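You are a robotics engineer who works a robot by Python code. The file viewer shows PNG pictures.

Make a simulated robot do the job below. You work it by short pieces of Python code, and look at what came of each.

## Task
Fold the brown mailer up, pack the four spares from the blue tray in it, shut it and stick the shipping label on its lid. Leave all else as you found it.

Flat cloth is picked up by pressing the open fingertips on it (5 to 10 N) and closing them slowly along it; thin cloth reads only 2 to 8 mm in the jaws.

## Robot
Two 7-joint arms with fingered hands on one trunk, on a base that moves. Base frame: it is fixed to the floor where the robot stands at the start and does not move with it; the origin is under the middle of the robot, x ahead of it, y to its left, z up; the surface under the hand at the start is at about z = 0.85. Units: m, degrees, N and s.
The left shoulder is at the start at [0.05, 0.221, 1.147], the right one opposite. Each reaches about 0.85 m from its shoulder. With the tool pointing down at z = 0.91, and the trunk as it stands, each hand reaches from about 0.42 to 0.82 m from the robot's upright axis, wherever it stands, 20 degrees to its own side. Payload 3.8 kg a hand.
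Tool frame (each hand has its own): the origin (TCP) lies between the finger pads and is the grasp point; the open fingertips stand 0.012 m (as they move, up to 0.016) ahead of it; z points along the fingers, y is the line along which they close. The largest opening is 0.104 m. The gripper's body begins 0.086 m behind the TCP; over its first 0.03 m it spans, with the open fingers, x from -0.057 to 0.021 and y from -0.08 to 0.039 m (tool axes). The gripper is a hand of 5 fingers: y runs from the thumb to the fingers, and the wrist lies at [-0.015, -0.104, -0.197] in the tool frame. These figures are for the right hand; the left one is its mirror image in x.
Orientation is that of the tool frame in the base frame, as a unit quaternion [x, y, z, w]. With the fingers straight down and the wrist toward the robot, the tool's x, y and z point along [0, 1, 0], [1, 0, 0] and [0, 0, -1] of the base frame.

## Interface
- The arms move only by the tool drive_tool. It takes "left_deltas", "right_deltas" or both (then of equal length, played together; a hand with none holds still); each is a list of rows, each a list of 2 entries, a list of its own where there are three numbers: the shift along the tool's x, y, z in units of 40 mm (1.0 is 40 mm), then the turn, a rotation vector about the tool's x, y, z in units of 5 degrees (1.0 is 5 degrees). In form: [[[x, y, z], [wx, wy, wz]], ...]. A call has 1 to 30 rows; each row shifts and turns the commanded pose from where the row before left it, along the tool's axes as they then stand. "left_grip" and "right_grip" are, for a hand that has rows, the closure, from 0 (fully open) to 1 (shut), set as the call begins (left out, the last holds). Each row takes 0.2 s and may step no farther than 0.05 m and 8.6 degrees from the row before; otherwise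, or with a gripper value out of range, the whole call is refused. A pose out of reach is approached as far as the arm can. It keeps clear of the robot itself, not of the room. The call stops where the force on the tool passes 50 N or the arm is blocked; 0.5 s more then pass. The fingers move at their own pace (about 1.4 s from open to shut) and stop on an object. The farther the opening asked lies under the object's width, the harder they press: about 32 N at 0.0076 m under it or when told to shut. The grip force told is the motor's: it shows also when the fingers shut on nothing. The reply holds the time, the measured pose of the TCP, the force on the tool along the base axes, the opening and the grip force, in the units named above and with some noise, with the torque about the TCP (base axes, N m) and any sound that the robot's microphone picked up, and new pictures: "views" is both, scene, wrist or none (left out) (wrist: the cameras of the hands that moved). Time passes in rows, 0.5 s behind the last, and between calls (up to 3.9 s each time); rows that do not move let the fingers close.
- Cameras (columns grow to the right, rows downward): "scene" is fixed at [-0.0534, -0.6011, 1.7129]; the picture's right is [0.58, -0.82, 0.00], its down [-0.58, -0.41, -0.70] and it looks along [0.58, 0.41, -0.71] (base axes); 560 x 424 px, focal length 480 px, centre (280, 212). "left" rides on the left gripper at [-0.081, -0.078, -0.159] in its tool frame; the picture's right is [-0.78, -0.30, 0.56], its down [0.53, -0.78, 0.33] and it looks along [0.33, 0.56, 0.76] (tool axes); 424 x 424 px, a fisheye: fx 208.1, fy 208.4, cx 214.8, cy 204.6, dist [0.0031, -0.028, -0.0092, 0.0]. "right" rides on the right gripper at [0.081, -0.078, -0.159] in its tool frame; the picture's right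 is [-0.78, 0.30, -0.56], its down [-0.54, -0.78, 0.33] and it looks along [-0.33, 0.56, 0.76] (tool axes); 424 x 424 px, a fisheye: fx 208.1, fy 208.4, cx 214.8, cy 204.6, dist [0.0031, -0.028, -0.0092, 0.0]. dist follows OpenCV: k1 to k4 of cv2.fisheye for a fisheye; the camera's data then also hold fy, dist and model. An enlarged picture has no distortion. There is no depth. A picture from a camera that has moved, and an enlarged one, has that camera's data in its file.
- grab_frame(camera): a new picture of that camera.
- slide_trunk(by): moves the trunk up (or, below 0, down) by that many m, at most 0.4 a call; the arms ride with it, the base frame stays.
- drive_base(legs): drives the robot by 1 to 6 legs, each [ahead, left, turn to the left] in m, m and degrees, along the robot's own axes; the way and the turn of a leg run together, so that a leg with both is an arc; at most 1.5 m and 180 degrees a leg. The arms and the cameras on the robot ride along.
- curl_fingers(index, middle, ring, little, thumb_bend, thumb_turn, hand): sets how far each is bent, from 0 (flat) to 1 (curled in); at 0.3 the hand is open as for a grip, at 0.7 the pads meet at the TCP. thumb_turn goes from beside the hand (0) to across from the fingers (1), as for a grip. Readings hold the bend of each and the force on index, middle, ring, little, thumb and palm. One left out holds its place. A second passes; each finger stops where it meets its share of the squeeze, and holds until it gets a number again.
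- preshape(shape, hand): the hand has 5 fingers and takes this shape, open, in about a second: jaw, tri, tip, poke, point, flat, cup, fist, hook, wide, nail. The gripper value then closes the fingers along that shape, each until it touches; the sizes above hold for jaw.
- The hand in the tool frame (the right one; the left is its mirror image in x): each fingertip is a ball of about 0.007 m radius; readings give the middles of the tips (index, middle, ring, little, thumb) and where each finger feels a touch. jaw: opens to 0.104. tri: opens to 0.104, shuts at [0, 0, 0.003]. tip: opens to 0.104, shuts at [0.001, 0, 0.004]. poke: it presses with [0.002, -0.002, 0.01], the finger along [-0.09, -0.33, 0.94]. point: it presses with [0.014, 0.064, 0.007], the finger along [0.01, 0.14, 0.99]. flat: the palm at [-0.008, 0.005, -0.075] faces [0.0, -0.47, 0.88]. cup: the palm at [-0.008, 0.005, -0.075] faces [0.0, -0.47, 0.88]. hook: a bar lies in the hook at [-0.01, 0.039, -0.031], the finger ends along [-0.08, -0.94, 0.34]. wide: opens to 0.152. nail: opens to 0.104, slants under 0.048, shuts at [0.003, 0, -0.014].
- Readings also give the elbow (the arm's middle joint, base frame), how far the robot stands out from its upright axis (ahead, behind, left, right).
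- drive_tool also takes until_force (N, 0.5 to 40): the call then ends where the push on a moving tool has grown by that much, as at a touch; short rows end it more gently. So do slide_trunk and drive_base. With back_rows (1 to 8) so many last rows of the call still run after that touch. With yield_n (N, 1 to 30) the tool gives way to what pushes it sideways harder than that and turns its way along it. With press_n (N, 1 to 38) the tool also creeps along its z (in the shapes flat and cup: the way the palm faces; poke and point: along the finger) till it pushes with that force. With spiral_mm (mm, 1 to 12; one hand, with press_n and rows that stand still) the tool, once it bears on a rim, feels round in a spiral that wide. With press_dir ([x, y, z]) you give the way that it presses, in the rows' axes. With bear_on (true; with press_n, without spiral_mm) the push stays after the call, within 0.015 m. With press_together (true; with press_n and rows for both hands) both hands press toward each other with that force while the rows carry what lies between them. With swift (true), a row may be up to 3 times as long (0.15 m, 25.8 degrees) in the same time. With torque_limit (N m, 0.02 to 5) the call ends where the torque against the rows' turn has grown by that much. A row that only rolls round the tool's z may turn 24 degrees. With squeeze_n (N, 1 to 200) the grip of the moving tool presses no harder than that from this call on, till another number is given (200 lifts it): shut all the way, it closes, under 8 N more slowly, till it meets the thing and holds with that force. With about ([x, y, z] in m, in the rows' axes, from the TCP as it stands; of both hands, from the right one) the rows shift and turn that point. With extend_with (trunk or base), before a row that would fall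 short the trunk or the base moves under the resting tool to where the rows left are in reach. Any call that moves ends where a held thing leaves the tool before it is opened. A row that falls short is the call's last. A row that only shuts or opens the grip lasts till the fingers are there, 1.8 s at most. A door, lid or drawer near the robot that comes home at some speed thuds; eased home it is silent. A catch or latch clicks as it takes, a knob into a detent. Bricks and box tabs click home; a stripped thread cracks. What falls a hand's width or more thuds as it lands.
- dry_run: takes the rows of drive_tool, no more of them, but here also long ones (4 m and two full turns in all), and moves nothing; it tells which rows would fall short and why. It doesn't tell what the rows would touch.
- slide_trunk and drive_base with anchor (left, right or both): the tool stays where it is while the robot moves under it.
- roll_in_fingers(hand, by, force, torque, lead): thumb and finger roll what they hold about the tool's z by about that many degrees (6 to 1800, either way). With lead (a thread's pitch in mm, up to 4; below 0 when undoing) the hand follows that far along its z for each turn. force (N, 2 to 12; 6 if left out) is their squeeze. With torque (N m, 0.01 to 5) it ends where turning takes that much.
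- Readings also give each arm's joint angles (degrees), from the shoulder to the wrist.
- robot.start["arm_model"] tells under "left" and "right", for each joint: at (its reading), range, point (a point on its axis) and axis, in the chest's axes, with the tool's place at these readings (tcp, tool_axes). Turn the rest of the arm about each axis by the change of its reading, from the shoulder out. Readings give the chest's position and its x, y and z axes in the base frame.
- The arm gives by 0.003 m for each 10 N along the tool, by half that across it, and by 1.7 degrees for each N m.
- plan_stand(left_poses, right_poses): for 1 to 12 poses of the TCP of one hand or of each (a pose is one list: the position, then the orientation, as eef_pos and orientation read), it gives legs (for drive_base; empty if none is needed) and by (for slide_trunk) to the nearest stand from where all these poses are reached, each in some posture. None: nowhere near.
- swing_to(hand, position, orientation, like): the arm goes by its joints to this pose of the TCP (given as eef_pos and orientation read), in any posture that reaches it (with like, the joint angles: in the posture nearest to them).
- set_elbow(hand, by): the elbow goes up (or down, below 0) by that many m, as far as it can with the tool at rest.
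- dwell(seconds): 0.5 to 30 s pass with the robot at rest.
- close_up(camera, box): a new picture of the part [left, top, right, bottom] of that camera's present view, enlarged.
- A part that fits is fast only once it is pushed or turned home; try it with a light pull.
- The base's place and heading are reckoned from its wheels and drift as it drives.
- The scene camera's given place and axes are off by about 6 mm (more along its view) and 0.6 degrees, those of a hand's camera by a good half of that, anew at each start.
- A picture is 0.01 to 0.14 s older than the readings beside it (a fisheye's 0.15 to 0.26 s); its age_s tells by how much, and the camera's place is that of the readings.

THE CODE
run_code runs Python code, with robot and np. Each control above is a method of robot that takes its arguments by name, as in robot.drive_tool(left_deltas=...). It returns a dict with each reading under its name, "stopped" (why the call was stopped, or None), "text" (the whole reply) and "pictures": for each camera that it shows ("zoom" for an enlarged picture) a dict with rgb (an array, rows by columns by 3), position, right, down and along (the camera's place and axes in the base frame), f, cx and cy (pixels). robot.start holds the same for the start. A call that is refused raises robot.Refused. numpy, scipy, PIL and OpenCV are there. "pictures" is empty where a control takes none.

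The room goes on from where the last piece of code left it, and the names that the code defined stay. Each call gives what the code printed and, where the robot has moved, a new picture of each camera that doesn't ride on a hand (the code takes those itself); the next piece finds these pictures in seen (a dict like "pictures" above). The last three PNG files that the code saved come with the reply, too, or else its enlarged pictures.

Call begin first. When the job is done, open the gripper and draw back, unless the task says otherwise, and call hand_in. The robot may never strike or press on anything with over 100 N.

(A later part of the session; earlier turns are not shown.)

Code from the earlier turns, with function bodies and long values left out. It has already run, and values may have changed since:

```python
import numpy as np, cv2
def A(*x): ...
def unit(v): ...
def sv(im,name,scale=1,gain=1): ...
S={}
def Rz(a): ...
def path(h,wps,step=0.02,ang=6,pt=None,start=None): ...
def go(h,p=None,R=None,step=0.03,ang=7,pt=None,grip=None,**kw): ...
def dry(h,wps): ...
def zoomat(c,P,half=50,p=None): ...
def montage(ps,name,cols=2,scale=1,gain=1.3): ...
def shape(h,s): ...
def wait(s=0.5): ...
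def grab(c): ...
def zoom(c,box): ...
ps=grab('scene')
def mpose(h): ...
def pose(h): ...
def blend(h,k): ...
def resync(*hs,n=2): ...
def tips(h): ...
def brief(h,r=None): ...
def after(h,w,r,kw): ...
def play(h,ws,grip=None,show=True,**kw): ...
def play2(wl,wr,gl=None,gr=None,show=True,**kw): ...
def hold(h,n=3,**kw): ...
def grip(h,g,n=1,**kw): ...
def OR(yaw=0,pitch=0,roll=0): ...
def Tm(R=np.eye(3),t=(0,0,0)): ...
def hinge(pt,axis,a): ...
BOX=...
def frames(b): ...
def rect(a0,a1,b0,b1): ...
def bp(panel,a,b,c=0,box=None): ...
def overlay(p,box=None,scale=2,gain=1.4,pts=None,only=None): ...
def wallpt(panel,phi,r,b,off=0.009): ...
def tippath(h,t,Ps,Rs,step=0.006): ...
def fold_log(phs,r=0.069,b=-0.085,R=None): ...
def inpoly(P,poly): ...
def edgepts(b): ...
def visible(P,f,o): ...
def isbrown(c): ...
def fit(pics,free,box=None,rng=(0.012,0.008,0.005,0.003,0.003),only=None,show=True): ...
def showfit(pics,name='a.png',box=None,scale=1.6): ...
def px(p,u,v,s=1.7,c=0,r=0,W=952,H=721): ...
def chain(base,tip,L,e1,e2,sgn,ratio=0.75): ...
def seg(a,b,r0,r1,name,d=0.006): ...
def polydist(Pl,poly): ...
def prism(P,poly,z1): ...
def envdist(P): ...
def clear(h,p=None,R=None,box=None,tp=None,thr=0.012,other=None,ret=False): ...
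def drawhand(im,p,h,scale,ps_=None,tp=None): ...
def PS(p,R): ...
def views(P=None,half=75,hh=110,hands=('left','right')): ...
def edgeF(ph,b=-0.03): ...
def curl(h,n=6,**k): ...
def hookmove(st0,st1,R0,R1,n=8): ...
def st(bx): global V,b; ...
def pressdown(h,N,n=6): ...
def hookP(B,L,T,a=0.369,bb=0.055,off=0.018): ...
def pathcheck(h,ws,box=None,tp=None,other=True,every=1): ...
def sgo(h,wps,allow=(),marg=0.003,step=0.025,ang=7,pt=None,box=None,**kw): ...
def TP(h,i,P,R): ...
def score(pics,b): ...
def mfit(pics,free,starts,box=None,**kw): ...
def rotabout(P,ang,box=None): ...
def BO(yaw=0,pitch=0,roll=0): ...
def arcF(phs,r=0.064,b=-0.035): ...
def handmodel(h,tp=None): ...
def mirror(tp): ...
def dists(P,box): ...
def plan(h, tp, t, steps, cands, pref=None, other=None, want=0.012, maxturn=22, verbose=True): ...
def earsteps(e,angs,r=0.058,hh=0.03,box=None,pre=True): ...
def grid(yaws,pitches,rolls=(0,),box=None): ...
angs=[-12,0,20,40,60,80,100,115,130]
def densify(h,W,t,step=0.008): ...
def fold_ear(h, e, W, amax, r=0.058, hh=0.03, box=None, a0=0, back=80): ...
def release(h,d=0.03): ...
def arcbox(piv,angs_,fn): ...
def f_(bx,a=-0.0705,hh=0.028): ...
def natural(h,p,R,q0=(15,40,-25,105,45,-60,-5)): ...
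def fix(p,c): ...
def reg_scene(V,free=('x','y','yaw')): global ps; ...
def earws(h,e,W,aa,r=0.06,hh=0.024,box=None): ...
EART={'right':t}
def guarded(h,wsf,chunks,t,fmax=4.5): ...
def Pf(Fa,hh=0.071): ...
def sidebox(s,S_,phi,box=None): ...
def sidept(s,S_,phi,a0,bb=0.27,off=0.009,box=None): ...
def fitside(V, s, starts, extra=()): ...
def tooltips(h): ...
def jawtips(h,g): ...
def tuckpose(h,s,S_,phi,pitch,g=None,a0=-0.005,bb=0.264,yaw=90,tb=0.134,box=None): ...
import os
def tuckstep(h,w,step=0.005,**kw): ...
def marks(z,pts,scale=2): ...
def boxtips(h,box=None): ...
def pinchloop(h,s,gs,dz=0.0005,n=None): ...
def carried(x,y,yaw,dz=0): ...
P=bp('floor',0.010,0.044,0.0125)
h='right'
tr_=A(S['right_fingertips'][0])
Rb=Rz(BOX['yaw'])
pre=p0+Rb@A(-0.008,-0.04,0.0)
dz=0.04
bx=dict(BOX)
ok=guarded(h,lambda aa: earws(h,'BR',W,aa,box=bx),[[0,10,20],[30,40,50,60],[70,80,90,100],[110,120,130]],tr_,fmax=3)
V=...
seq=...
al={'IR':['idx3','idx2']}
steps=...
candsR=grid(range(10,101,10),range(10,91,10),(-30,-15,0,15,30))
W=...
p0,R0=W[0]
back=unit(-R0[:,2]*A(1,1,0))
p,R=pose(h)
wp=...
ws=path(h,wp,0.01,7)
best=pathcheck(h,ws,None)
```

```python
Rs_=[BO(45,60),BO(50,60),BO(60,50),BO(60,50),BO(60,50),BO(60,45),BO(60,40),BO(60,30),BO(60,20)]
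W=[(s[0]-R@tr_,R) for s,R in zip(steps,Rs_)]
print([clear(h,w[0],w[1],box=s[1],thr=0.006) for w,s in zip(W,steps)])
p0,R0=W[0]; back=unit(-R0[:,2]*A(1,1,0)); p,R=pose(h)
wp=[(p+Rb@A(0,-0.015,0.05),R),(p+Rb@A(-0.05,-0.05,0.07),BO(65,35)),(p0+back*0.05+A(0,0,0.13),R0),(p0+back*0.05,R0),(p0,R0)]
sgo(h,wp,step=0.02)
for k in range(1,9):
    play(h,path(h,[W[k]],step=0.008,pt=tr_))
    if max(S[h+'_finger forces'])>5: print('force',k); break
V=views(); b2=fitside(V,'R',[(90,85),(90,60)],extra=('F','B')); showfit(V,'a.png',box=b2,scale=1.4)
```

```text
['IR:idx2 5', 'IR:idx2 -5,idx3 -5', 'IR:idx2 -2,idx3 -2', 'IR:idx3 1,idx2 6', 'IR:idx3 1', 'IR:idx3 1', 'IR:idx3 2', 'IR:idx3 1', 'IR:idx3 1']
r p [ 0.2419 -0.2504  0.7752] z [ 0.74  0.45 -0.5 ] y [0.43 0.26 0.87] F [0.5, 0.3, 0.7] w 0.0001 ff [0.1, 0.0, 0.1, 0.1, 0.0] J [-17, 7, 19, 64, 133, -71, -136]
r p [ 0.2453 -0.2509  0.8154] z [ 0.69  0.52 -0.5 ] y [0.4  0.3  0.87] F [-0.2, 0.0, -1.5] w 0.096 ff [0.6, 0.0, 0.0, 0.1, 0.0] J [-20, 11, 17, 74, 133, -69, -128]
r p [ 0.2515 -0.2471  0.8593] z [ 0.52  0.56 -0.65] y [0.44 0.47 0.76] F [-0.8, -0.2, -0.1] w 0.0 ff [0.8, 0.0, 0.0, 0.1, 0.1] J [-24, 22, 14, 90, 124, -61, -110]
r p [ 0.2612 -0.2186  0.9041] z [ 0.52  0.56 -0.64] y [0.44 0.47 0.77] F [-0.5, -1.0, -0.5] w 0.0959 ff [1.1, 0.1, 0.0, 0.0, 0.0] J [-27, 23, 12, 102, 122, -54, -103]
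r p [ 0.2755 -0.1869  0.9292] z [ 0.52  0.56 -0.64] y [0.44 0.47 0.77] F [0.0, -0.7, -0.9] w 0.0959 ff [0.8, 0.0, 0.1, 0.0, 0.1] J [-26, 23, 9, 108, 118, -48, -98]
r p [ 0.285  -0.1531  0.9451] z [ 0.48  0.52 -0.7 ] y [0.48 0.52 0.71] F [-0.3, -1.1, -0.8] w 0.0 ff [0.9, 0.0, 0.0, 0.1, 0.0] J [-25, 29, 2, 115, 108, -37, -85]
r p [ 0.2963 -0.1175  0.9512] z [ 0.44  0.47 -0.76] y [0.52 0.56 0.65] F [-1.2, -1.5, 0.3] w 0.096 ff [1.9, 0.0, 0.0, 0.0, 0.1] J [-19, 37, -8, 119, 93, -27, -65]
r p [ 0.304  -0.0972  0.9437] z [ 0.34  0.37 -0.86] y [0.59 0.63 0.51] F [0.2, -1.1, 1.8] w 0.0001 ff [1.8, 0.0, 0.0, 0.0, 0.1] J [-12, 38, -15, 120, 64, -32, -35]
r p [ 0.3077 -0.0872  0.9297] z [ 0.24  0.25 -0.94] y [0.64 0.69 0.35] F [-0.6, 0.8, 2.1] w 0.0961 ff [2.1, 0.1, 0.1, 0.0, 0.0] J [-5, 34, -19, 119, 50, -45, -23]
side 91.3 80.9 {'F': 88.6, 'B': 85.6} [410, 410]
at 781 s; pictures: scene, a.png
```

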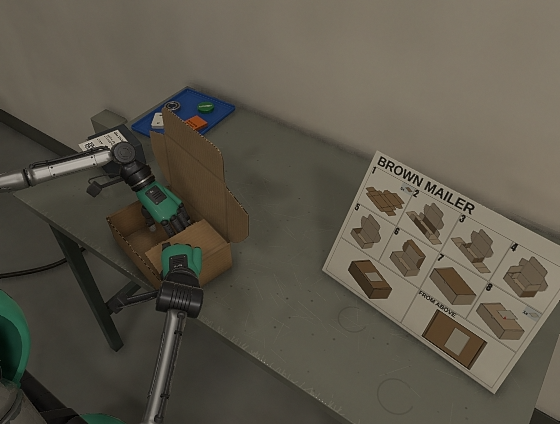

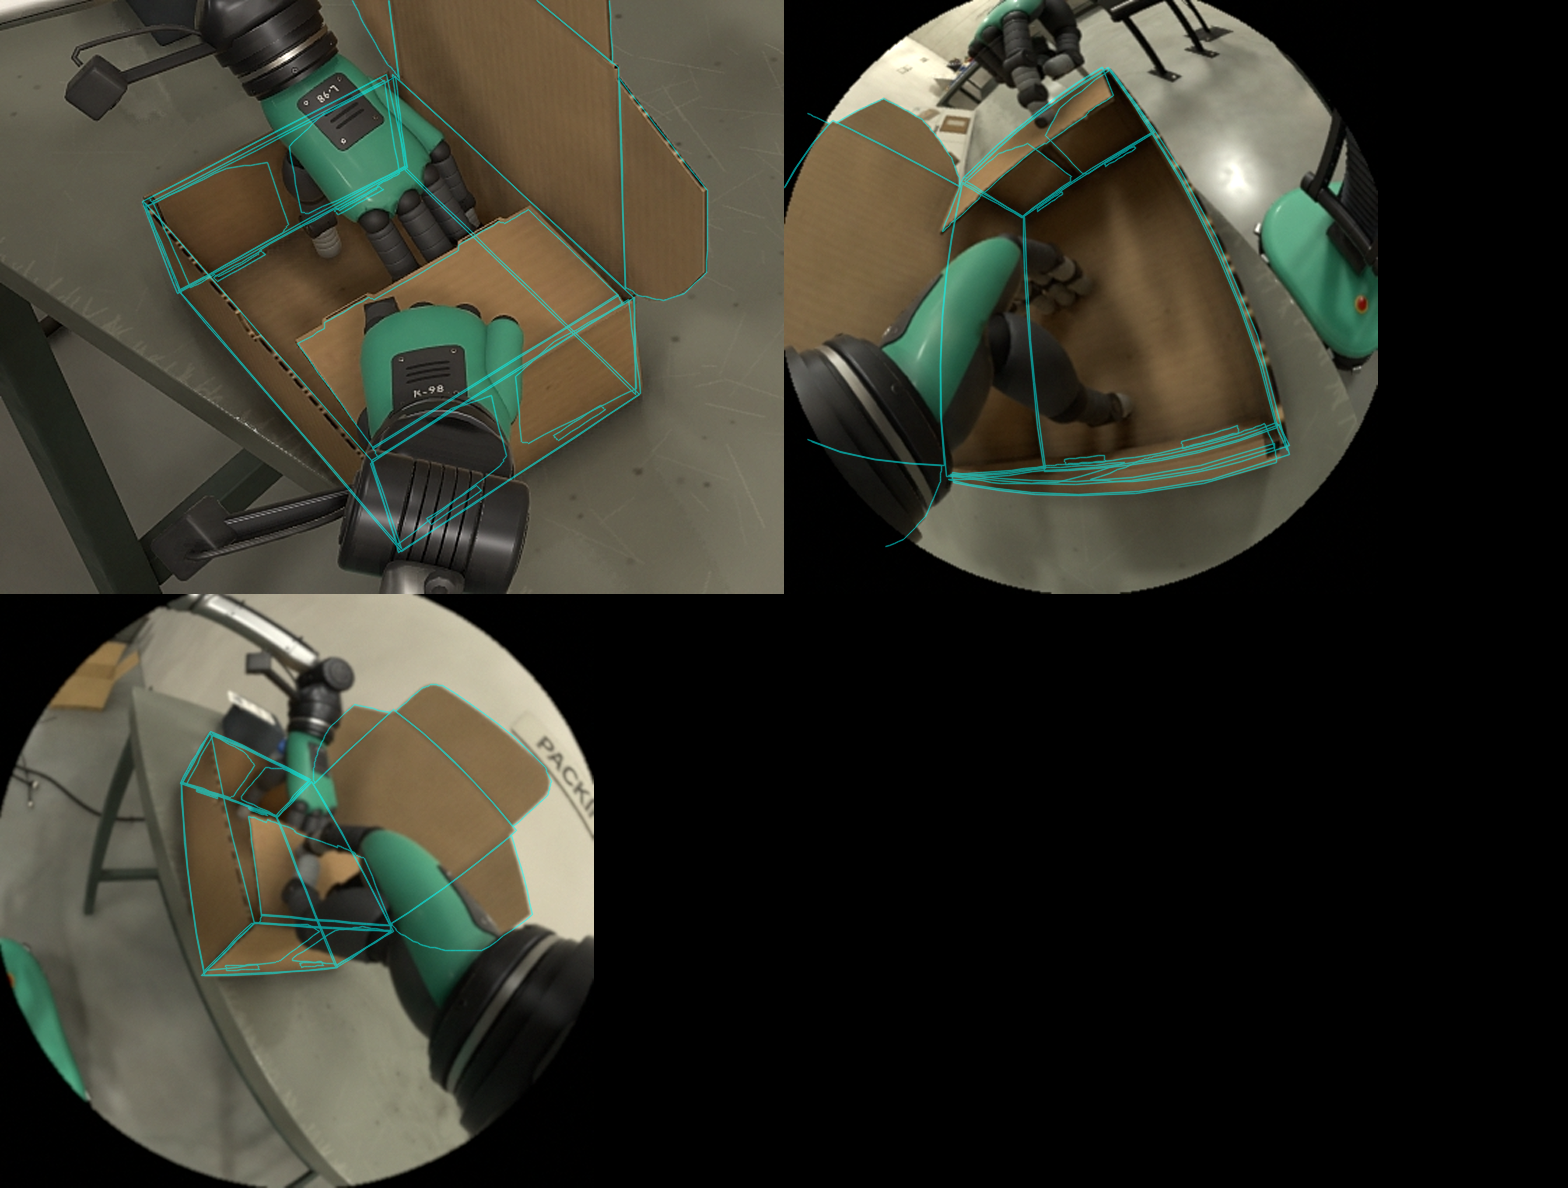

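```python
for k in (7,6,5,4):
    play(h,path(h,[W[k]],step=0.015,pt=tr_),show=False)
p,R=pose(h); go(h,p+Rb@A(0,-0.05,0.02),R); wait()
V=views(); BOX.update(fitside(V,'R',[(55,45),(65,45),(70,35)]))
sgo(h,[(bp('floor',-0.045,-0.30,0.12),BO(85,35))])
shape(h,'jaw'); grip(h,0.35); hold(h,2)
TS=[(58,36,50,0.35,0.264),(70,45,45,0.35,0.264),(82,50,40,0.35,0.264),(90,55,38,0.35,0.264),(90,72,34,0.35,0.264),(90,88,30,None,0.264),(90,102,27,None,0.264),(90,116,22,None,0.266),(90,130,16,None,0.27),(90,142,10,None,0.275),(90,152,4,None,0.281)]
TW=[]
for S_,phi,pi_,g,bb in TS:
    p,R,g=tuckpose(h,'R',S_,phi,pi_,g,bb=bb,a0=0.0,tb=0.1345); TW.append((p,R,g)); b2=sidebox('R',S_,phi)
    print(S_,phi,pi_,round(g,2),np.round(p,3),clear(h,p,R,box=b2,tp=jawtips(h,g),other=pose('left'),thr=0.008))
print(dry(h,[w[:2] for w in TW])); print(S['right_fingertips'])
```

```text
r p [ 0.2605 -0.2331  0.9484] z [ 0.52  0.56 -0.64] y [0.44 0.47 0.76] F [-0.3, -0.4, 0.4] w 0.0959 ff [0.1, 0.1, 0.0, 0.1, 0.0] J [-31, 30, 14, 109, 126, -50, -99]
side 64.3 43.1 {} [486, 486, 486]
r p [ 0.2705 -0.2585  0.972 ] z [ 0.17  0.55 -0.82] y [0.25 0.78 0.57] F [0.1, 0.0, 0.5] w 0.0959 ff [0.1, 0.0, 0.0, 0.0, 0.0] J [-13, 52, 5, 100, 124, -68, -87]
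r p [ 0.2705 -0.2581  0.9722] z [ 0.17  0.55 -0.82] y [0.25 0.78 0.57] F [0.4, 0.0, 0.5] w 0.0695 ff [0.0, 0.0, 0.0, 0.0, 0.0] J [-13, 52, 5, 100, 124, -68, -87]
r p [ 0.2705 -0.2581  0.9722] z [ 0.17  0.55 -0.82] y [0.25 0.78 0.57] F [0.2, -0.8, 0.3] w 0.0707 ff [0.0, 0.0, 0.1, 0.1, 0.0] J [-13, 52, 5, 100, 124, -68, -87]
58 36 50 0.35 [ 0.326 -0.17   0.95 ] IR:idx3 0,mid3 0,ring3 3,mid2 4
70 45 45 0.35 [ 0.333 -0.138  0.958] IR:idx3 0,mid3 0,ring3 4
82 50 40 0.35 [ 0.34  -0.109  0.958] IR:idx3 0,mid3 0,ring3 4
90 55 38 0.35 [ 0.345 -0.088  0.952] IR:idx3 0,mid3 0,ring3 4
90 72 34 0.35 [ 0.347 -0.08   0.942] IR:idx3 0,mid3 0,ring3 4
90 88 30 0.42 [ 0.348 -0.073  0.931] SR:th3 1 | IR:idx3 0,mid3 0,ring3 4
90 102 27 0.42 [ 0.348 -0.073  0.92 ] SR:th3 1 | IR:idx3 0,mid3 0,ring3 3
90 116 22 0.45 [ 0.349 -0.072  0.91 ] SR:th3 1 | IR:idx3 0,mid3 0,ring3 3
90 130 16 0.5 [ 0.348 -0.073  0.899] SR:th3 1 | IR:idx3 0,mid3 0,ring3 3
90 142 10 0.56 [ 0.348 -0.075  0.888] SR:th3 1 | IR:idx3 0,mid3 0,ring3 2
90 152 4 0.62 [ 0.347 -0.077  0.879] SR:th3 1,th1 6 | PR:th1 6 | IR:idx3 0,mid3 0,ring3 2
every row is in reach
right fingertips at the last pose, as now bent (base frame): [[0.352, -0.036, 0.878], [0.369, -0.04, 0.878], [0.384, -0.044, 0.882], [0.401, -0.045, 0.895], [0.339, -0.118, 0.873]]
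[[0.0065, 0.0413, 0.0045], [-0.0116, 0.0413, 0.0035], [-0.027, 0.041, -0.0001], [-0.0429, 0.0441, -0.0125], [0.0002, -0.0423, 0.0033]]
at 791 s; pictures: scene, 1010_zoom.png
```

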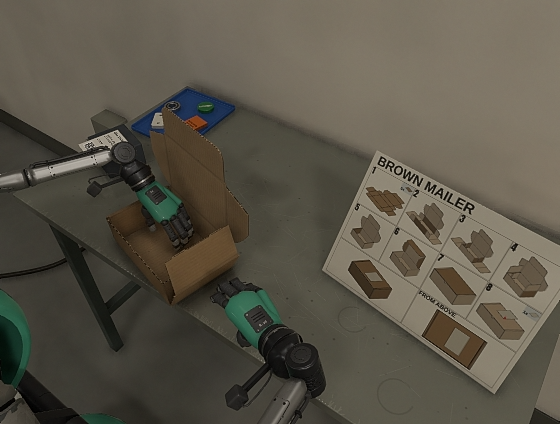

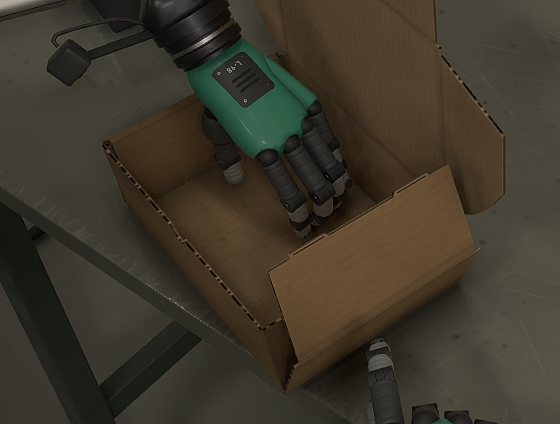

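```python
sgo(h,[(TW[0][0]+Rb@A(0,-0.02,0),TW[0][1])],step=0.02)
for k in range(len(TW)):
    tuckstep(h,TW[k],step=0.008 if k<4 else 0.005,squeeze_n=200)
    if max(S[h+'_finger forces'])>8: print('force',k); break
print(np.round(boxtips(h),4))
z=zoomat('scene',bp('floor',0,-0.11,0.06),40,ps); z4=zoomat('left',bp('floor',0.0,-0.1,0.02),55)
montage([z['rgb'],z4['rgb']],'b.png',cols=2,gain=1.3)
```

```text
r p [ 0.3231 -0.1897  0.9506] z [ 0.17  0.75 -0.64] y [0.14 0.63 0.77] F [0.1, -0.7, -0.8] w 0.0707 ff [0.0, 0.0, 0.0, 0.0, 0.0] J [7, 37, -9, 80, 126, -76, -97]
r p [ 0.3258 -0.1713  0.9499] z [ 0.18  0.74 -0.65] y [0.15 0.63 0.76] F [-0.2, -1.5, 0.7] w 0.0707 ff [0.1, 0.1, 0.0, 0.1, 0.0] J [7, 36, -10, 82, 125, -73, -96]
r p [ 0.3343 -0.1387  0.959 ] z [ 0.16  0.69 -0.71] y [0.16 0.69 0.71] F [0.9, 0.0, -0.2] w 0.0707 ff [0.3, 0.1, 0.1, 0.0, 0.0] J [9, 37, -15, 87, 120, -66, -90]
r p [ 0.3415 -0.1076  0.9595] z [ 0.15  0.63 -0.76] y [0.17 0.74 0.65] F [-0.4, -0.6, 0.2] w 0.0691 ff [0.0, 0.7, 0.1, 0.0, 0.1] J [12, 36, -20, 91, 113, -62, -83]
r p [ 0.3446 -0.088   0.9517] z [ 0.14  0.6  -0.79] y [0.18 0.77 0.62] F [0.3, -0.5, 1.2] w 0.0696 ff [0.0, 0.9, 0.0, 0.0, 0.0] J [14, 35, -23, 91, 109, -59, -80]
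r p [ 0.3462 -0.0818  0.9413] z [ 0.13  0.55 -0.82] y [0.18 0.8  0.57] F [0.3, -0.4, 2.3] w 0.0696 ff [0.0, 1.7, 0.1, 0.1, 0.1] J [16, 35, -26, 90, 105, -58, -78]
r p [ 0.3481 -0.0755  0.9309] z [ 0.11  0.49 -0.87] y [0.2  0.84 0.5 ] F [-0.6, -1.9, 2.2] w 0.0523 ff [0.4, 1.3, 0.0, 0.1, 1.3] J [19, 35, -29, 91, 100, -57, -73]
r p [ 0.3495 -0.0732  0.922 ] z [ 0.11  0.44 -0.89] y [0.2  0.87 0.45] F [0.6, -0.1, 1.8] w 0.0596 ff [0.2, 1.7, 0.0, 0.0, 0.0] J [20, 35, -30, 91, 97, -56, -71]
r p [ 0.3495 -0.0736  0.9113] z [ 0.08  0.36 -0.93] y [0.21 0.91 0.37] F [1.3, -1.8, 3.3] w 0.0528 ff [1.1, 0.5, 0.4, 0.0, 2.9] J [22, 36, -34, 91, 92, -56, -66]
r p [ 0.3493 -0.0737  0.8978] z [ 0.06  0.27 -0.96] y [0.21 0.94 0.28] F [0.1, -0.4, 3.8] w 0.0523 ff [0.9, 0.4, 1.1, 0.0, 0.7] J [25, 36, -37, 91, 86, -57, -60]
r p [ 0.3482 -0.0779  0.8895] z [ 0.04  0.16 -0.99] y [0.22 0.96 0.17] F [-1.5, -2.3, 4.2] w 0.0432 ff [2.2, 0.3, 0.1, 0.1, 5.5] J [28, 36, -42, 91, 80, -58, -54]
r p [ 0.3462 -0.079   0.8804] z [ 0.02  0.06 -1.  ] y [0.23 0.97 0.06] F [0.1, -1.9, 3.5] w 0.0388 ff [1.4, 0.1, 0.0, 0.0, 3.0] J [31, 35, -45, 91, 74, -61, -49]
[[-0.0181 -0.0828  0.0262]
 [-0.0018 -0.0817  0.026 ]
 [ 0.0158 -0.0817  0.0294]
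 [ 0.0317 -0.0851  0.0414]
 [-0.0112 -0.1342  0.0243]]
at 805 s; pictures: scene, b.png
```

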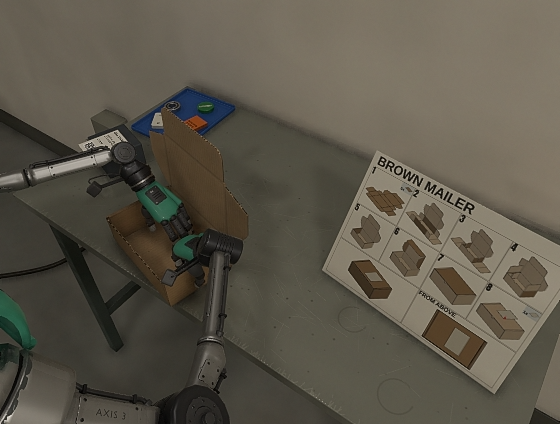

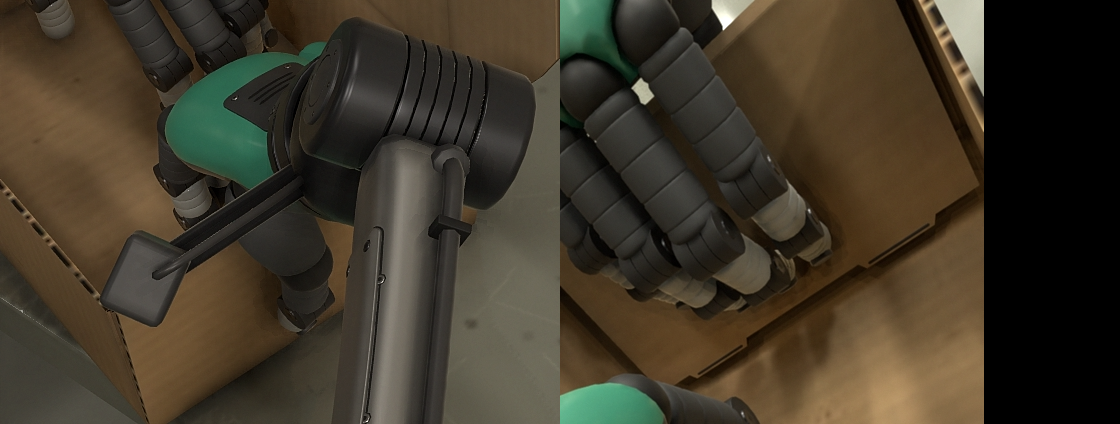

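```python
p,R=pose(h); tuckstep(h,(p+Rb@A(0,0,-0.0045),R,0.6))
p,R=pose(h); tuckstep(h,(p+Rb@A(0,-0.003,0),R,0.68))
for g,db,dz in [(0.74,0.003,0.0003),(0.8,0.002,0.0003),(0.86,0.002,0.0005),(0.93,0.003,0.0005),(1.0,0.002,0)]:
    p,R=pose(h); Fb=Rb.T@A(S[h+'_force']); db+=np.clip(-Fb[1]*0.0003,-0.002,0.002)
    r=tuckstep(h,(p+Rb@A(0,-db,dz),R,g)); bt=boxtips(h)
    print('   g',g,'tips b',np.round(bt[:,1],4),'z',np.round(bt[[0,4],2],4),'gf',S[h+'_grip_force'],'Fb',np.round(Rb.T@A(S[h+'_force']),1))
hold(h,3)
z4=zoomat('left',bp('floor',0.0,-0.115,0.02),50); sv(z4,'b.png',1.5,1.4)
```

```text
r p [ 0.3462 -0.0785  0.875 ] z [ 0.01  0.07 -1.  ] y [0.22 0.97 0.07] F [0.5, 0.2, 1.8] w 0.0419 ff [0.9, 0.4, 0.0, 0.0, 0.3] J [31, 35, -45, 90, 74, -60, -50]
r p [ 0.3459 -0.0876  0.8727] z [ 0.01  0.06 -1.  ] y [0.22 0.97 0.06] F [-0.4, -5.4, 0.3] w 0.0321 ff [8.0, 1.6, 0.8, 0.0, 15.7] J [30, 35, -45, 90, 75, -60, -50]
r p [ 0.3446 -0.0846  0.8743] z [ 0.01  0.06 -1.  ] y [0.22 0.97 0.07] F [0.7, 0.4, 0.2] w 0.0261 ff [3.3, 1.3, 0.1, 0.0, 4.3] J [30, 36, -45, 90, 75, -60, -50]
   g 0.74 tips b [-0.0937 -0.093  -0.0934 -0.0985 -0.1336] z [0.0192 0.0185] gf 3.2 Fb [0.6 0.5 0.2]
r p [ 0.3444 -0.0885  0.8737] z [ 0.01  0.06 -1.  ] y [0.22 0.97 0.07] F [-0.3, -1.8, -0.4] w 0.0216 ff [11.0, 3.8, 1.0, 0.1, 17.5] J [30, 36, -44, 90, 75, -60, -51]
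   g 0.8 tips b [-0.1019 -0.1019 -0.1019 -0.1039 -0.1331] z [0.0199 0.018 ] gf 14.8 Fb [ 0.1 -1.8 -0.4]
r p [ 0.3441 -0.0902  0.8743] z [ 0.01  0.06 -1.  ] y [0.22 0.97 0.06] F [-2.8, -3.3, -1.3] w 0.016 ff [8.9, 3.3, 0.8, 0.1, 17.0] J [30, 36, -44, 90, 75, -61, -51]
   g 0.86 tips b [-0.1064 -0.1067 -0.1066 -0.1075 -0.1322] z [0.02   0.0202] gf 15.6 Fb [-2.  -3.8 -1.3]
r p [ 0.3441 -0.0936  0.8732] z [ 0.01  0.07 -1.  ] y [0.22 0.97 0.07] F [-2.1, -0.9, -4.2] w 0.0111 ff [12.0, 5.3, 1.1, 1.6, 22.0] J [30, 37, -44, 90, 76, -61, -51]
   g 0.93 tips b [-0.1126 -0.1138 -0.1118 -0.1127 -0.1312] z [0.0192 0.0194] gf 22.1 Fb [-1.8 -1.3 -4.2]
r p [ 0.3444 -0.0946  0.8745] z [ 0.01  0.07 -1.  ] y [0.22 0.97 0.07] F [0.7, 2.8, -2.3] w 0.0071 ff [15.2, 8.0, 2.5, 3.0, 25.2] J [30, 37, -44, 91, 76, -61, -52]
   g 1.0 tips b [-0.1143 -0.1138 -0.1129 -0.1149 -0.1321] z [0.0181 0.0207] gf 32.1 Fb [ 0.1  2.9 -2.3]
r p [ 0.3446 -0.0945  0.8745] z [ 0.01  0.07 -1.  ] y [0.22 0.97 0.07] F [1.6, 4.0, -2.9] w 0.0067 ff [15.0, 8.3, 2.5, 3.1, 25.2] J [30, 37, -44, 91, 76, -61, -52]
at 812 s; pictures: scene, b.png
```

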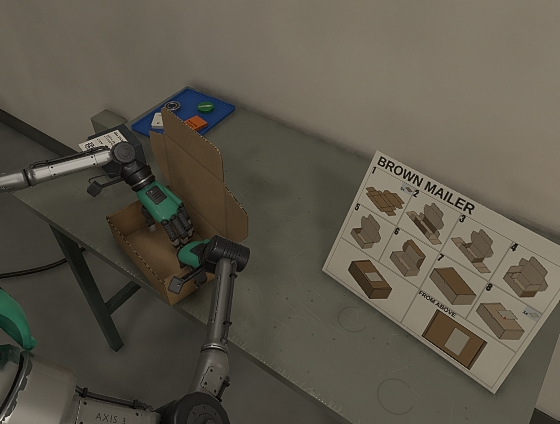

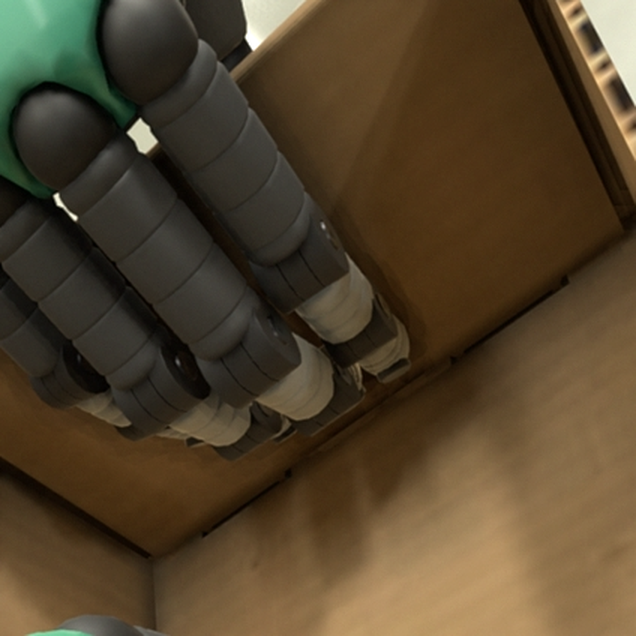

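```python
p,R=pose(h); tuckstep(h,(p+Rb@A(0,0.001,-0.002),R,1.0)); hold(h,2)
p,R=pose(h); tuckstep(h,(p+Rb@A(0,0.0,-0.002),R,1.0)); hold(h,2)
z4=zoomat('left',bp('floor',0.0,-0.115,0.02),50)
p,R=pose(h); tuckstep(h,(p,R,1.0),squeeze_n=10); hold(h,3)
z5=zoomat('left',bp('floor',0.0,-0.115,0.02),50); montage([z4['rgb'],z5['rgb']],'b.png',cols=2,gain=1.5)
```

```text
r p [ 0.3444 -0.0942  0.8742] z [ 0.01  0.06 -1.  ] y [0.22 0.97 0.07] F [-0.2, 2.1, -0.5] w 0.0072 ff [15.0, 8.6, 2.1, 3.0, 26.7] J [30, 37, -44, 90, 76, -61, -52]
r p [ 0.3445 -0.0941  0.8743] z [ 0.01  0.06 -1.  ] y [0.22 0.97 0.07] F [-0.1, 2.5, -0.4] w 0.0068 ff [15.5, 9.4, 1.9, 3.1, 26.5] J [30, 37, -44, 90, 76, -61, -52]
r p [ 0.3424 -0.0948  0.8738] z [ 0.01  0.07 -1.  ] y [0.22 0.97 0.07] F [-0.6, 2.0, 5.3] w 0.0067 ff [15.1, 9.8, 1.9, 3.0, 28.5] J [30, 36, -44, 90, 76, -61, -52]
r p [ 0.3421 -0.0946  0.8737] z [ 0.01  0.07 -1.  ] y [0.22 0.97 0.07] F [-0.9, 1.5, 5.8] w 0.0066 ff [14.9, 9.6, 1.9, 2.9, 28.4] J [30, 36, -44, 90, 76, -61, -52]
r p [ 0.3429 -0.0945  0.8737] z [ 0.02  0.06 -1.  ] y [0.22 0.97 0.07] F [-0.1, 2.3, 5.9] w 0.0086 ff [4.7, 4.8, 1.0, 2.2, 11.0] J [30, 36, -44, 90, 76, -60, -52]
r p [ 0.3428 -0.0947  0.8738] z [ 0.02  0.06 -1.  ] y [0.22 0.97 0.07] F [0.0, 0.7, 5.6] w 0.0082 ff [4.0, 3.6, 1.0, 1.5, 8.6] J [30, 37, -44, 90, 76, -60, -52]
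at 816 s; pictures: scene, b.png
```

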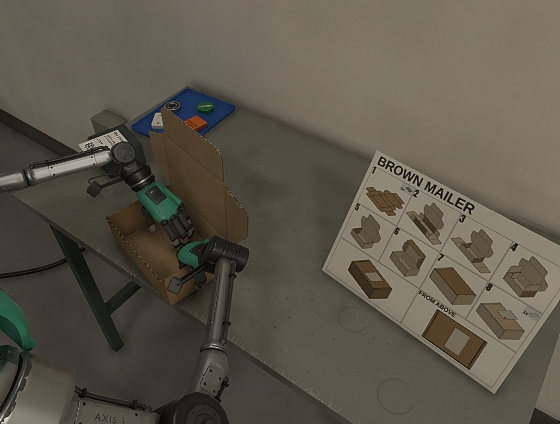

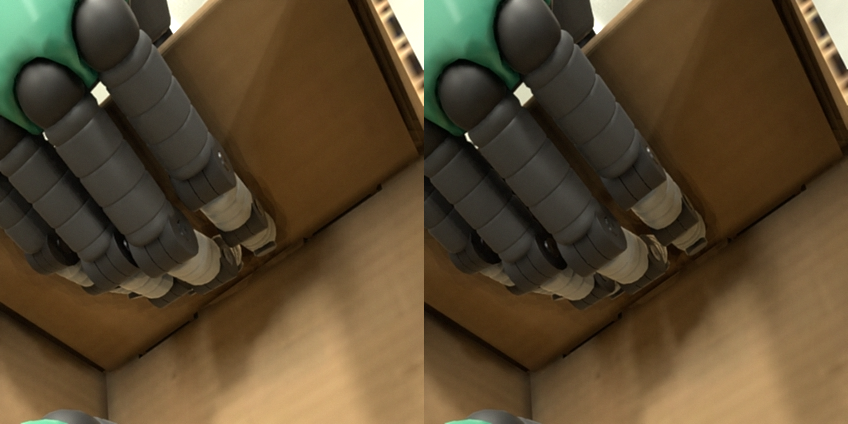

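```python
V=views(); b2=sidebox('R',90,180); b2.update(FR=90,BR=90); b2=fit(V,['x','y','yaw','F','B','L'],box=b2,show=False,rng=(0.005,0.004,0.003)); print({k:round(b2[k],4) for k in ['x','y','yaw','F','B','L']})
pts=[(bp('floor',a_,b_,0,b2),(0,255,255)) for a_ in (-0.059,-0.026,0.026,0.059) for b_ in (-0.11,-0.116,-0.1205)]
za=zoomat('left',bp('floor',-0.043,-0.116,0.002,b2),18); zb=zoomat('left',bp('floor',0.045,-0.116,0.002,b2),18)
zc=zoomat('scene',bp('floor',-0.08,-0.12,0.04,b2),22,ps); zd=zoomat('right',bp('floor',-0.08,-0.122,0.05,b2),60)
montage([marks(za,pts,1.5),marks(zb,pts,1.5),marks(zc,[],1.5),marks(zd,[],1.5)],'b.png',cols=2,gain=1)
```

```text
{'x': 0.3831, 'y': 0.0254, 'yaw': -12.9667, 'F': 88.3465, 'B': 86.526, 'L': -0.298}
at 816 s; pictures: b.png
```

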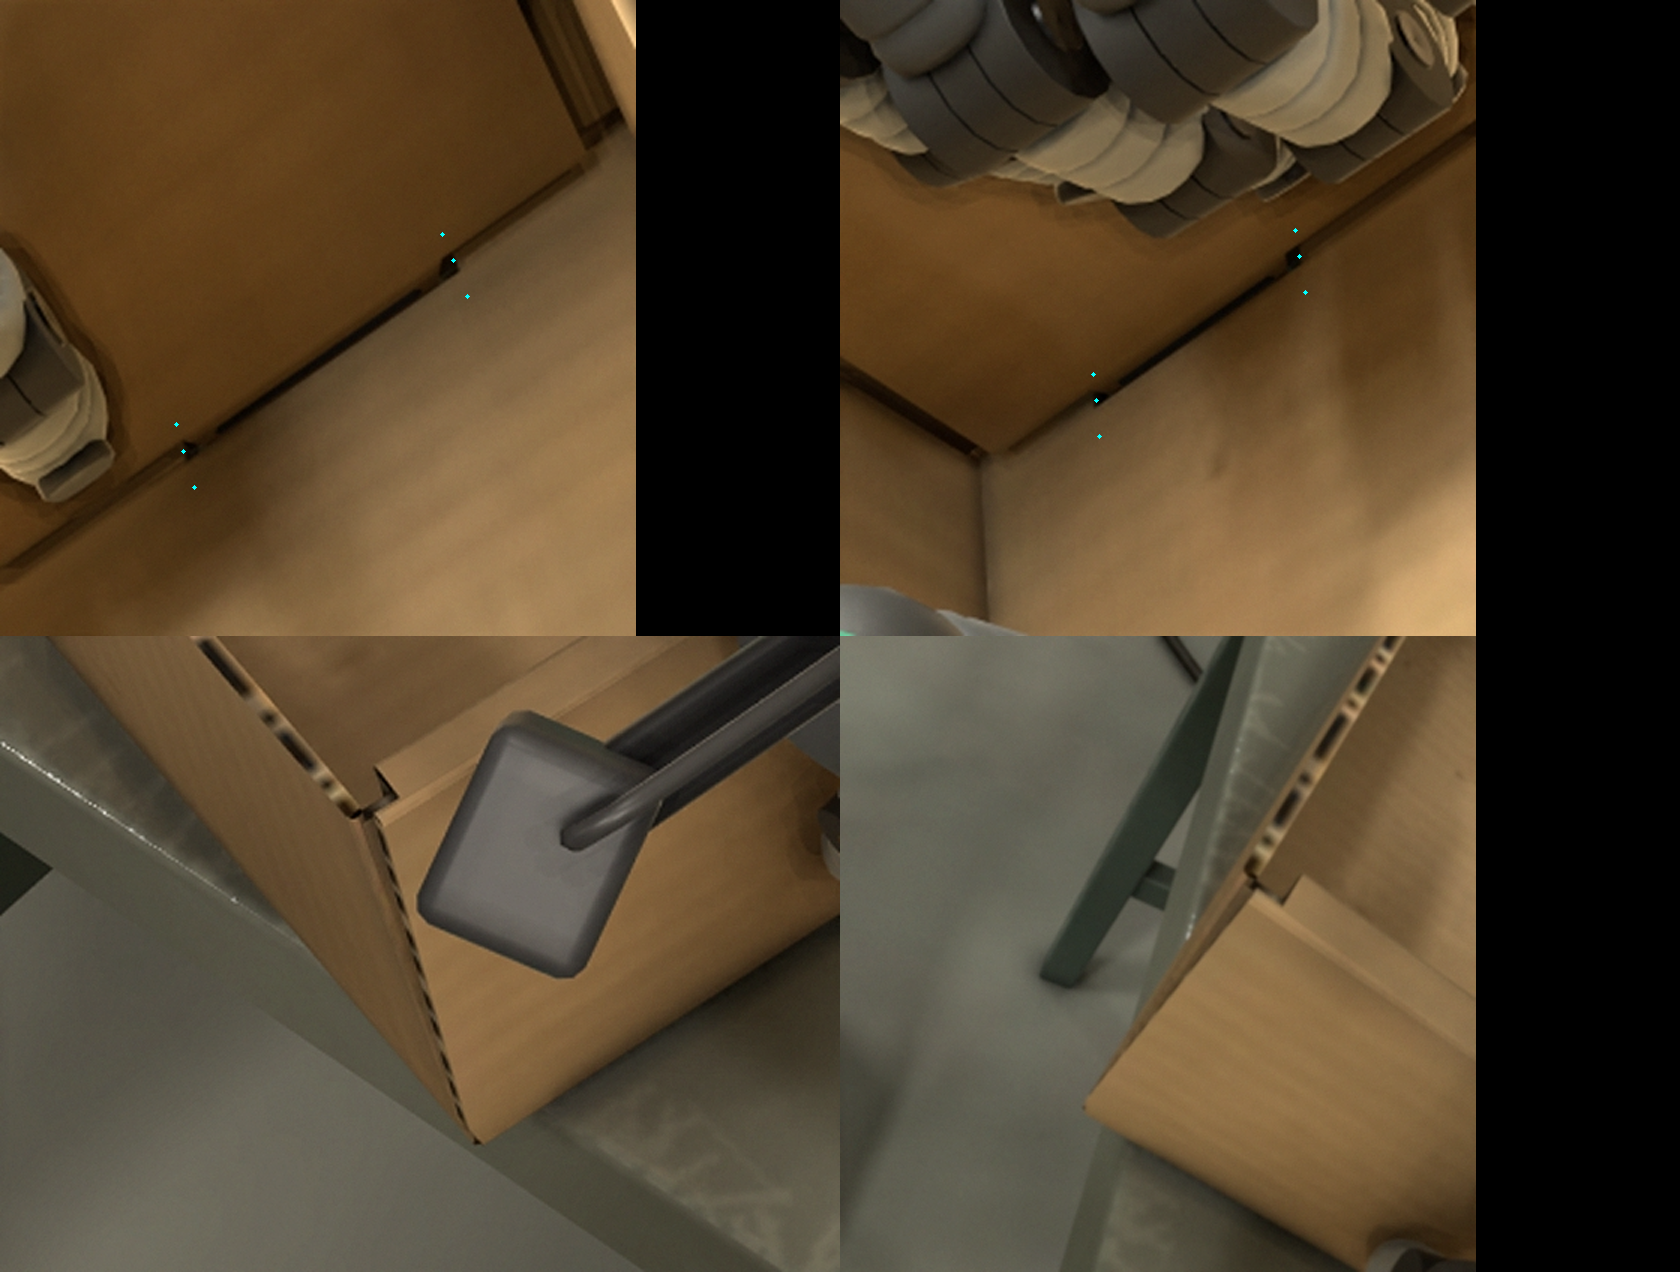

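```python
p,R=pose(h); tuckstep(h,(p+A(0,0,0.002),R,1.0),squeeze_n=200); hold(h,3)
p,R=pose(h); R2=BO(90,-4)
tuckstep(h,(p,R2,1.0)); hold(h,2)
za=zoomat('left',bp('floor',-0.043,-0.116,0.002,b2),18)
tuckstep(h,(p,BO(90,2),1.0)); 
tuckstep(h,(p,BO(90,2),0.85)); hold(h,2)
zb=zoomat('left',bp('floor',-0.043,-0.116,0.002,b2),18)
montage([marks(za,pts,1.5),marks(zb,pts,1.5)],'b.png',cols=2,gain=1)
```

```text
r p [ 0.3425 -0.095   0.8737] z [ 0.01  0.06 -1.  ] y [0.22 0.97 0.07] F [1.0, 2.6, 1.4] w 0.0065 ff [15.1, 9.7, 3.0, 3.0, 28.1] J [30, 36, -44, 90, 76, -61, -52]
r p [ 0.3445 -0.0944  0.8722] z [ 0.02  0.06 -1.  ] y [0.22 0.97 0.07] F [0.7, 2.8, 2.7] w 0.0059 ff [15.8, 10.6, 3.2, 2.4, 29.6] J [30, 36, -44, 90, 76, -60, -51]
  >> heard: click, click
r p [ 0.3435 -0.0931  0.8738] z [-0.01 -0.06 -1.  ] y [ 0.22  0.97 -0.06] F [0.1, 2.6, 2.1] w 0.0054 ff [13.8, 12.5, 2.8, 0.2, 26.4] J [34, 35, -48, 91, 69, -65, -44]
r p [ 0.3434 -0.093   0.8736] z [-0.01 -0.06 -1.  ] y [ 0.22  0.97 -0.06] F [0.8, 3.1, 2.2] w 0.0059 ff [14.8, 12.2, 2.4, 0.8, 27.3] J [34, 35, -48, 90, 69, -65, -44]
r p [ 0.3436 -0.0933  0.8734] z [ 0.01  0.03 -1.  ] y [0.22 0.98 0.03] F [1.8, 2.8, 1.3] w 0.0062 ff [14.5, 12.2, 2.8, 2.6, 28.5] J [31, 36, -45, 91, 74, -62, -50]
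  >> heard: click, click
r p [ 0.3427 -0.0934  0.8725] z [ 0.01  0.03 -1.  ] y [0.22 0.97 0.03] F [-0.2, 0.0, 0.5] w 0.0165 ff [0.1, 0.0, 0.1, 0.1, 0.0] J [30, 36, -45, 91, 73, -61, -49]
r p [ 0.3428 -0.0933  0.8726] z [ 0.01  0.03 -1.  ] y [0.22 0.97 0.03] F [-0.8, 0.5, -0.5] w 0.0164 ff [0.1, 0.1, 0.1, 0.0, 0.0] J [30, 36, -45, 91, 73, -61, -49]
at 822 s; pictures: scene, b.png
```

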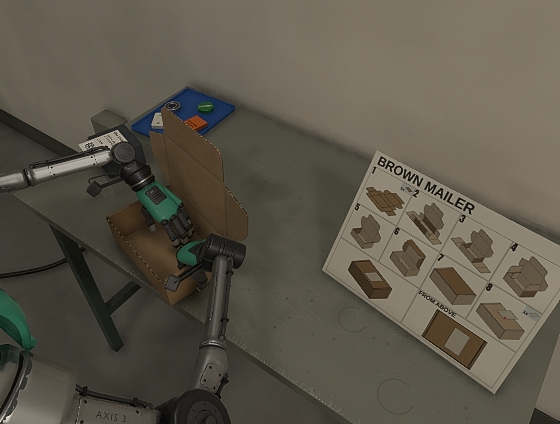

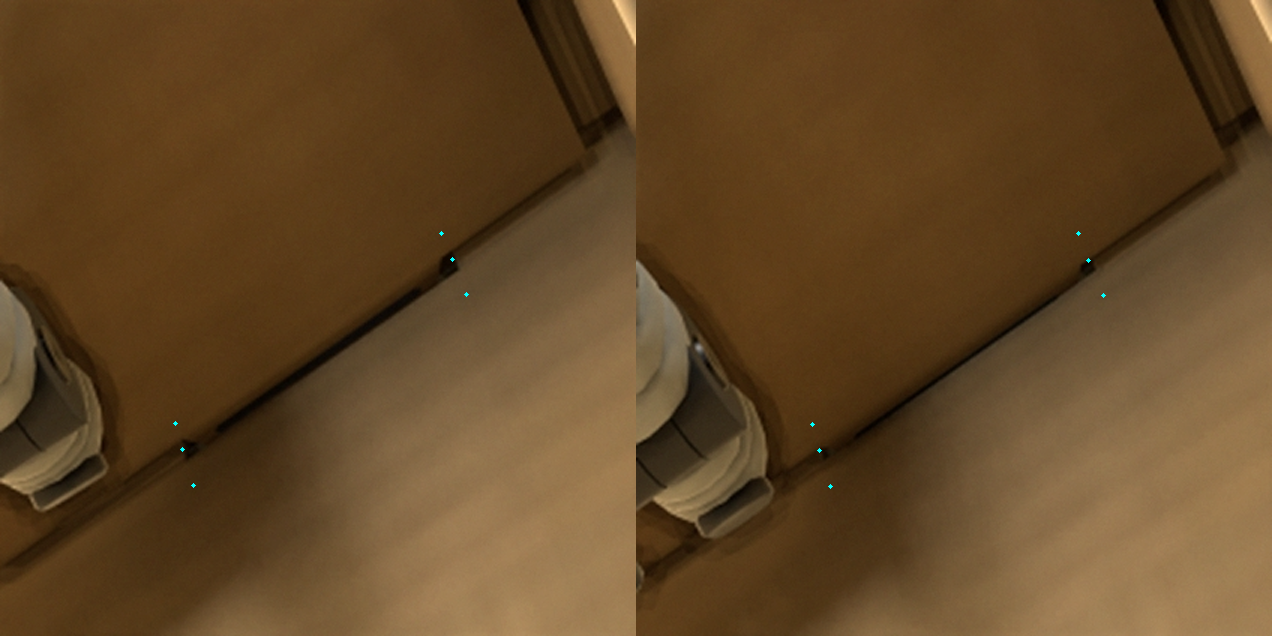

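```python
p,R=pose(h); tuckstep(h,(p+Rb@A(0,0.002,0),R,0.6)); p,R=pose(h); go(h,p+A(0,0,0.095),R,step=0.015); wait()
BOX.update(b2)
V=views(); BOX.update(fit(V,['x','y','yaw','F','B','L'],box=BOX,show=False,rng=(0.005,0.004,0.003))); print({k:round(BOX[k],4) for k in ['x','y','yaw','F','B','L']})
za=zoomat('left',bp('floor',0,-0.116,0.01),45); zb=zoomat('scene',bp('floor',0.0,0.116,0.01),30,ps); zc=zoomat('right',bp('floor',-0.04,0.116,0.01),30)
montage([marks(za,[],1.4),marks(zb,[],1.4),marks(zc,[],1.4),overlay(V[0],BOX,1.4)],'b.png',cols=2,gain=1)
```

```text
r p [ 0.3442 -0.0925  0.8732] z [ 0.01  0.03 -1.  ] y [0.22 0.97 0.03] F [-1.1, 0.8, -0.6] w 0.0399 ff [0.0, 0.1, 0.1, 0.0, 0.0] J [30, 36, -45, 91, 73, -62, -49]
r p [ 0.3463 -0.0936  0.9677] z [ 0.01  0.03 -1.  ] y [0.22 0.97 0.03] F [-0.4, 0.3, 0.3] w 0.0411 ff [0.0, 0.0, 0.0, 0.0, 0.0] J [36, 40, -42, 101, 76, -70, -40]
{'x': 0.3831, 'y': 0.0255, 'yaw': -12.9613, 'F': 88.6589, 'B': 86.2802, 'L': -0.0072}
at 826 s; pictures: scene, b.png
```

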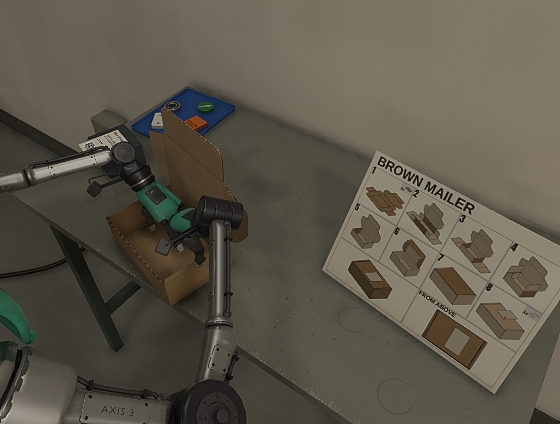

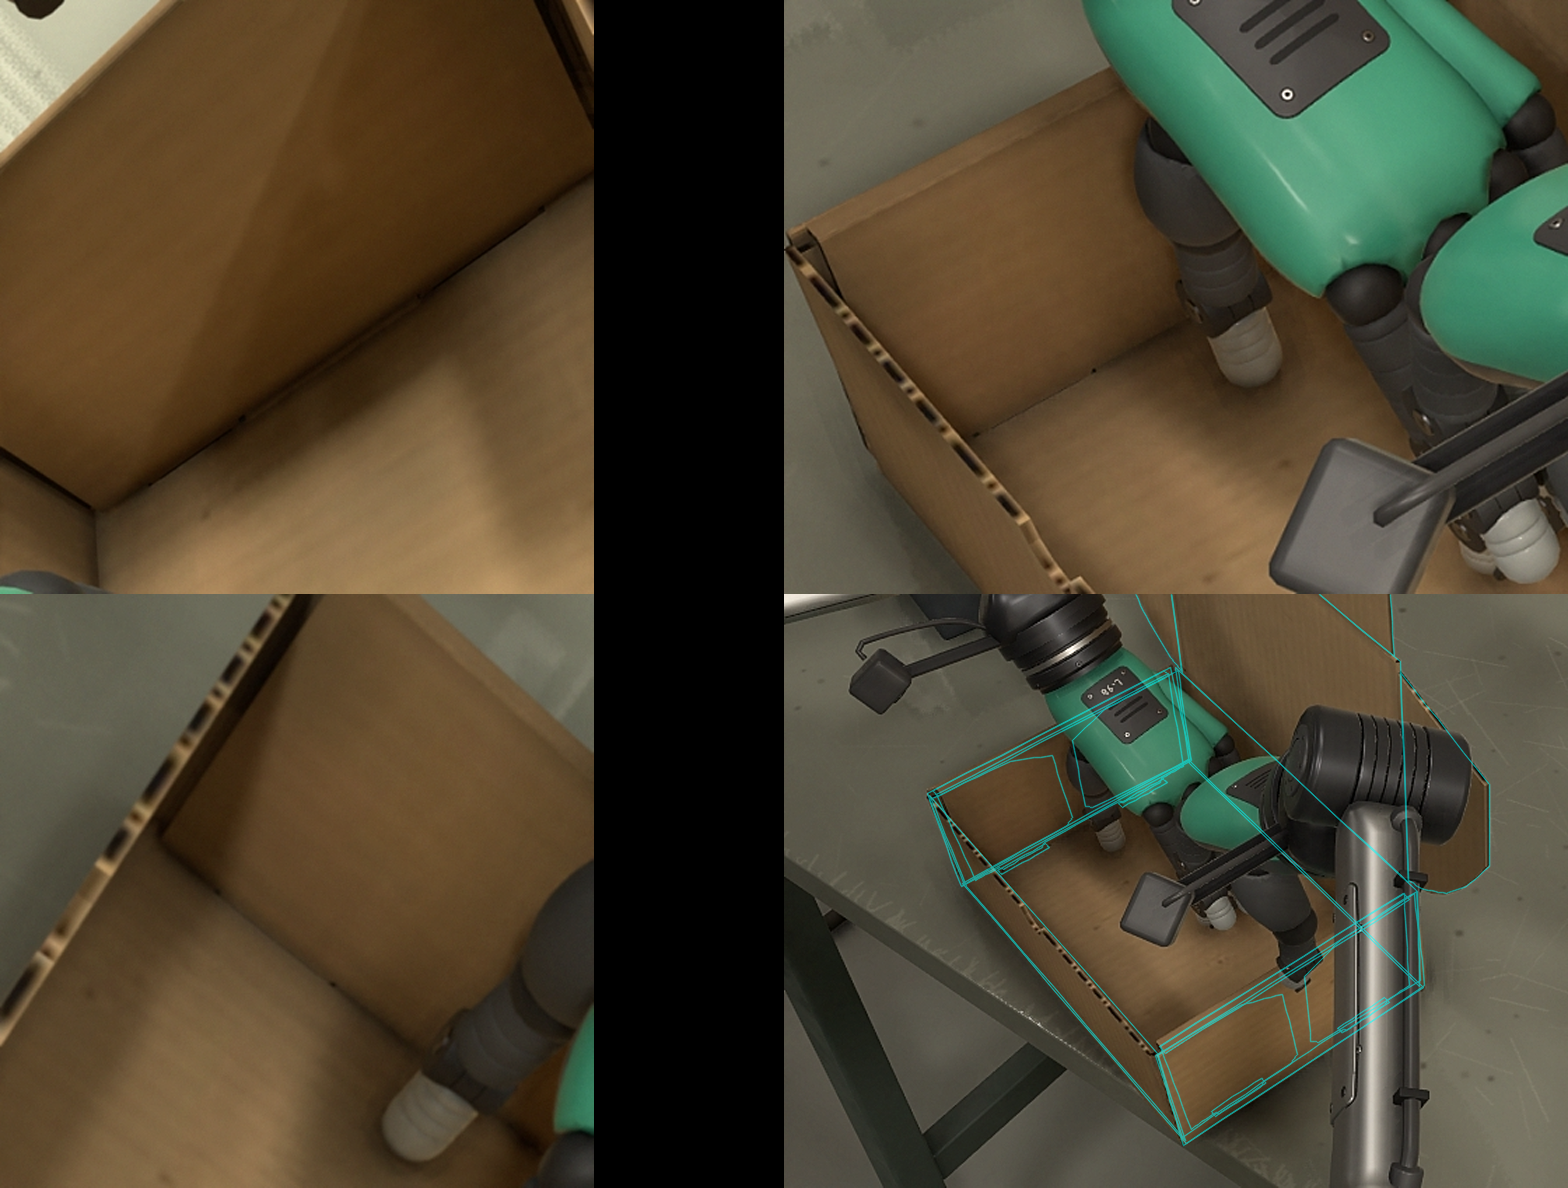

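View card.png

```text
The path card.png is not an absolute path, it should start with `/`. Maybe you meant /card.png?
```

```python
R=BO(90,0); t=A(S['right_fingertips'][1])
P=bp('floor',0.0,-0.1205,0.081+0.007)
go(h,P+A(0,0,0.012)-R@t,R,step=0.01); go(h,P+A(0,0,0.002)-R@t,R,step=0.005)
r=hold(h,8,press_n=9); print(np.round(boxtips(h),4))
zb=zoomat('left',bp('floor',0,-0.116,0.01),45)
release(h,0.03)
zc=zoomat('left',bp('floor',0,-0.116,0.01),45)
montage([marks(za,[],1.3),marks(zb,[],1.3),marks(zc,[],1.3)],'b.png',cols=3,gain=1)
z1=zoom('scene',[335,150,560,320]) if False else None
r1=robot.close_up(camera='scene',box=[335,195,435,305])['pictures']['zoom']; r2=robot.close_up(camera='scene',box=[400,235,550,385])['pictures']['zoom']
montage([r1['rgb'],r2['rgb']],'c.png',cols=2,gain=1.7)
print(os.getcwd())
```

```text
r p [ 0.3399 -0.1158  0.9566] z [-0.    0.01 -1.  ] y [0.22 0.97 0.01] F [0.6, -0.5, 0.2] w 0.0411 ff [0.0, 0.0, 0.0, 0.0, 0.0] J [35, 42, -41, 101, 77, -71, -42]
r p [ 0.3403 -0.1168  0.9457] z [-0.    0.01 -1.  ] y [0.22 0.97 0.01] F [-0.5, 0.2, 1.4] w 0.0412 ff [0.0, 1.4, 0.0, 0.0, 0.1] J [34, 42, -41, 100, 76, -70, -43]
r p [ 0.3409 -0.1156  0.9463] z [ 0.    0.01 -1.  ] y [0.22 0.97 0.01] F [-1.3, 0.7, 9.2] w 0.0415 ff [0.0, 9.5, 0.1, 0.0, 0.1] J [34, 42, -41, 100, 77, -69, -43]
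[[-0.0149 -0.1186  0.0906]
 [ 0.0017 -0.1198  0.092 ]
 [ 0.0186 -0.1189  0.095 ]
 [ 0.0327 -0.1172  0.1062]
 [-0.009  -0.1761  0.0898]]
/workdir/runs/start0
at 832 s; pictures: scene, b.png, c.png
```

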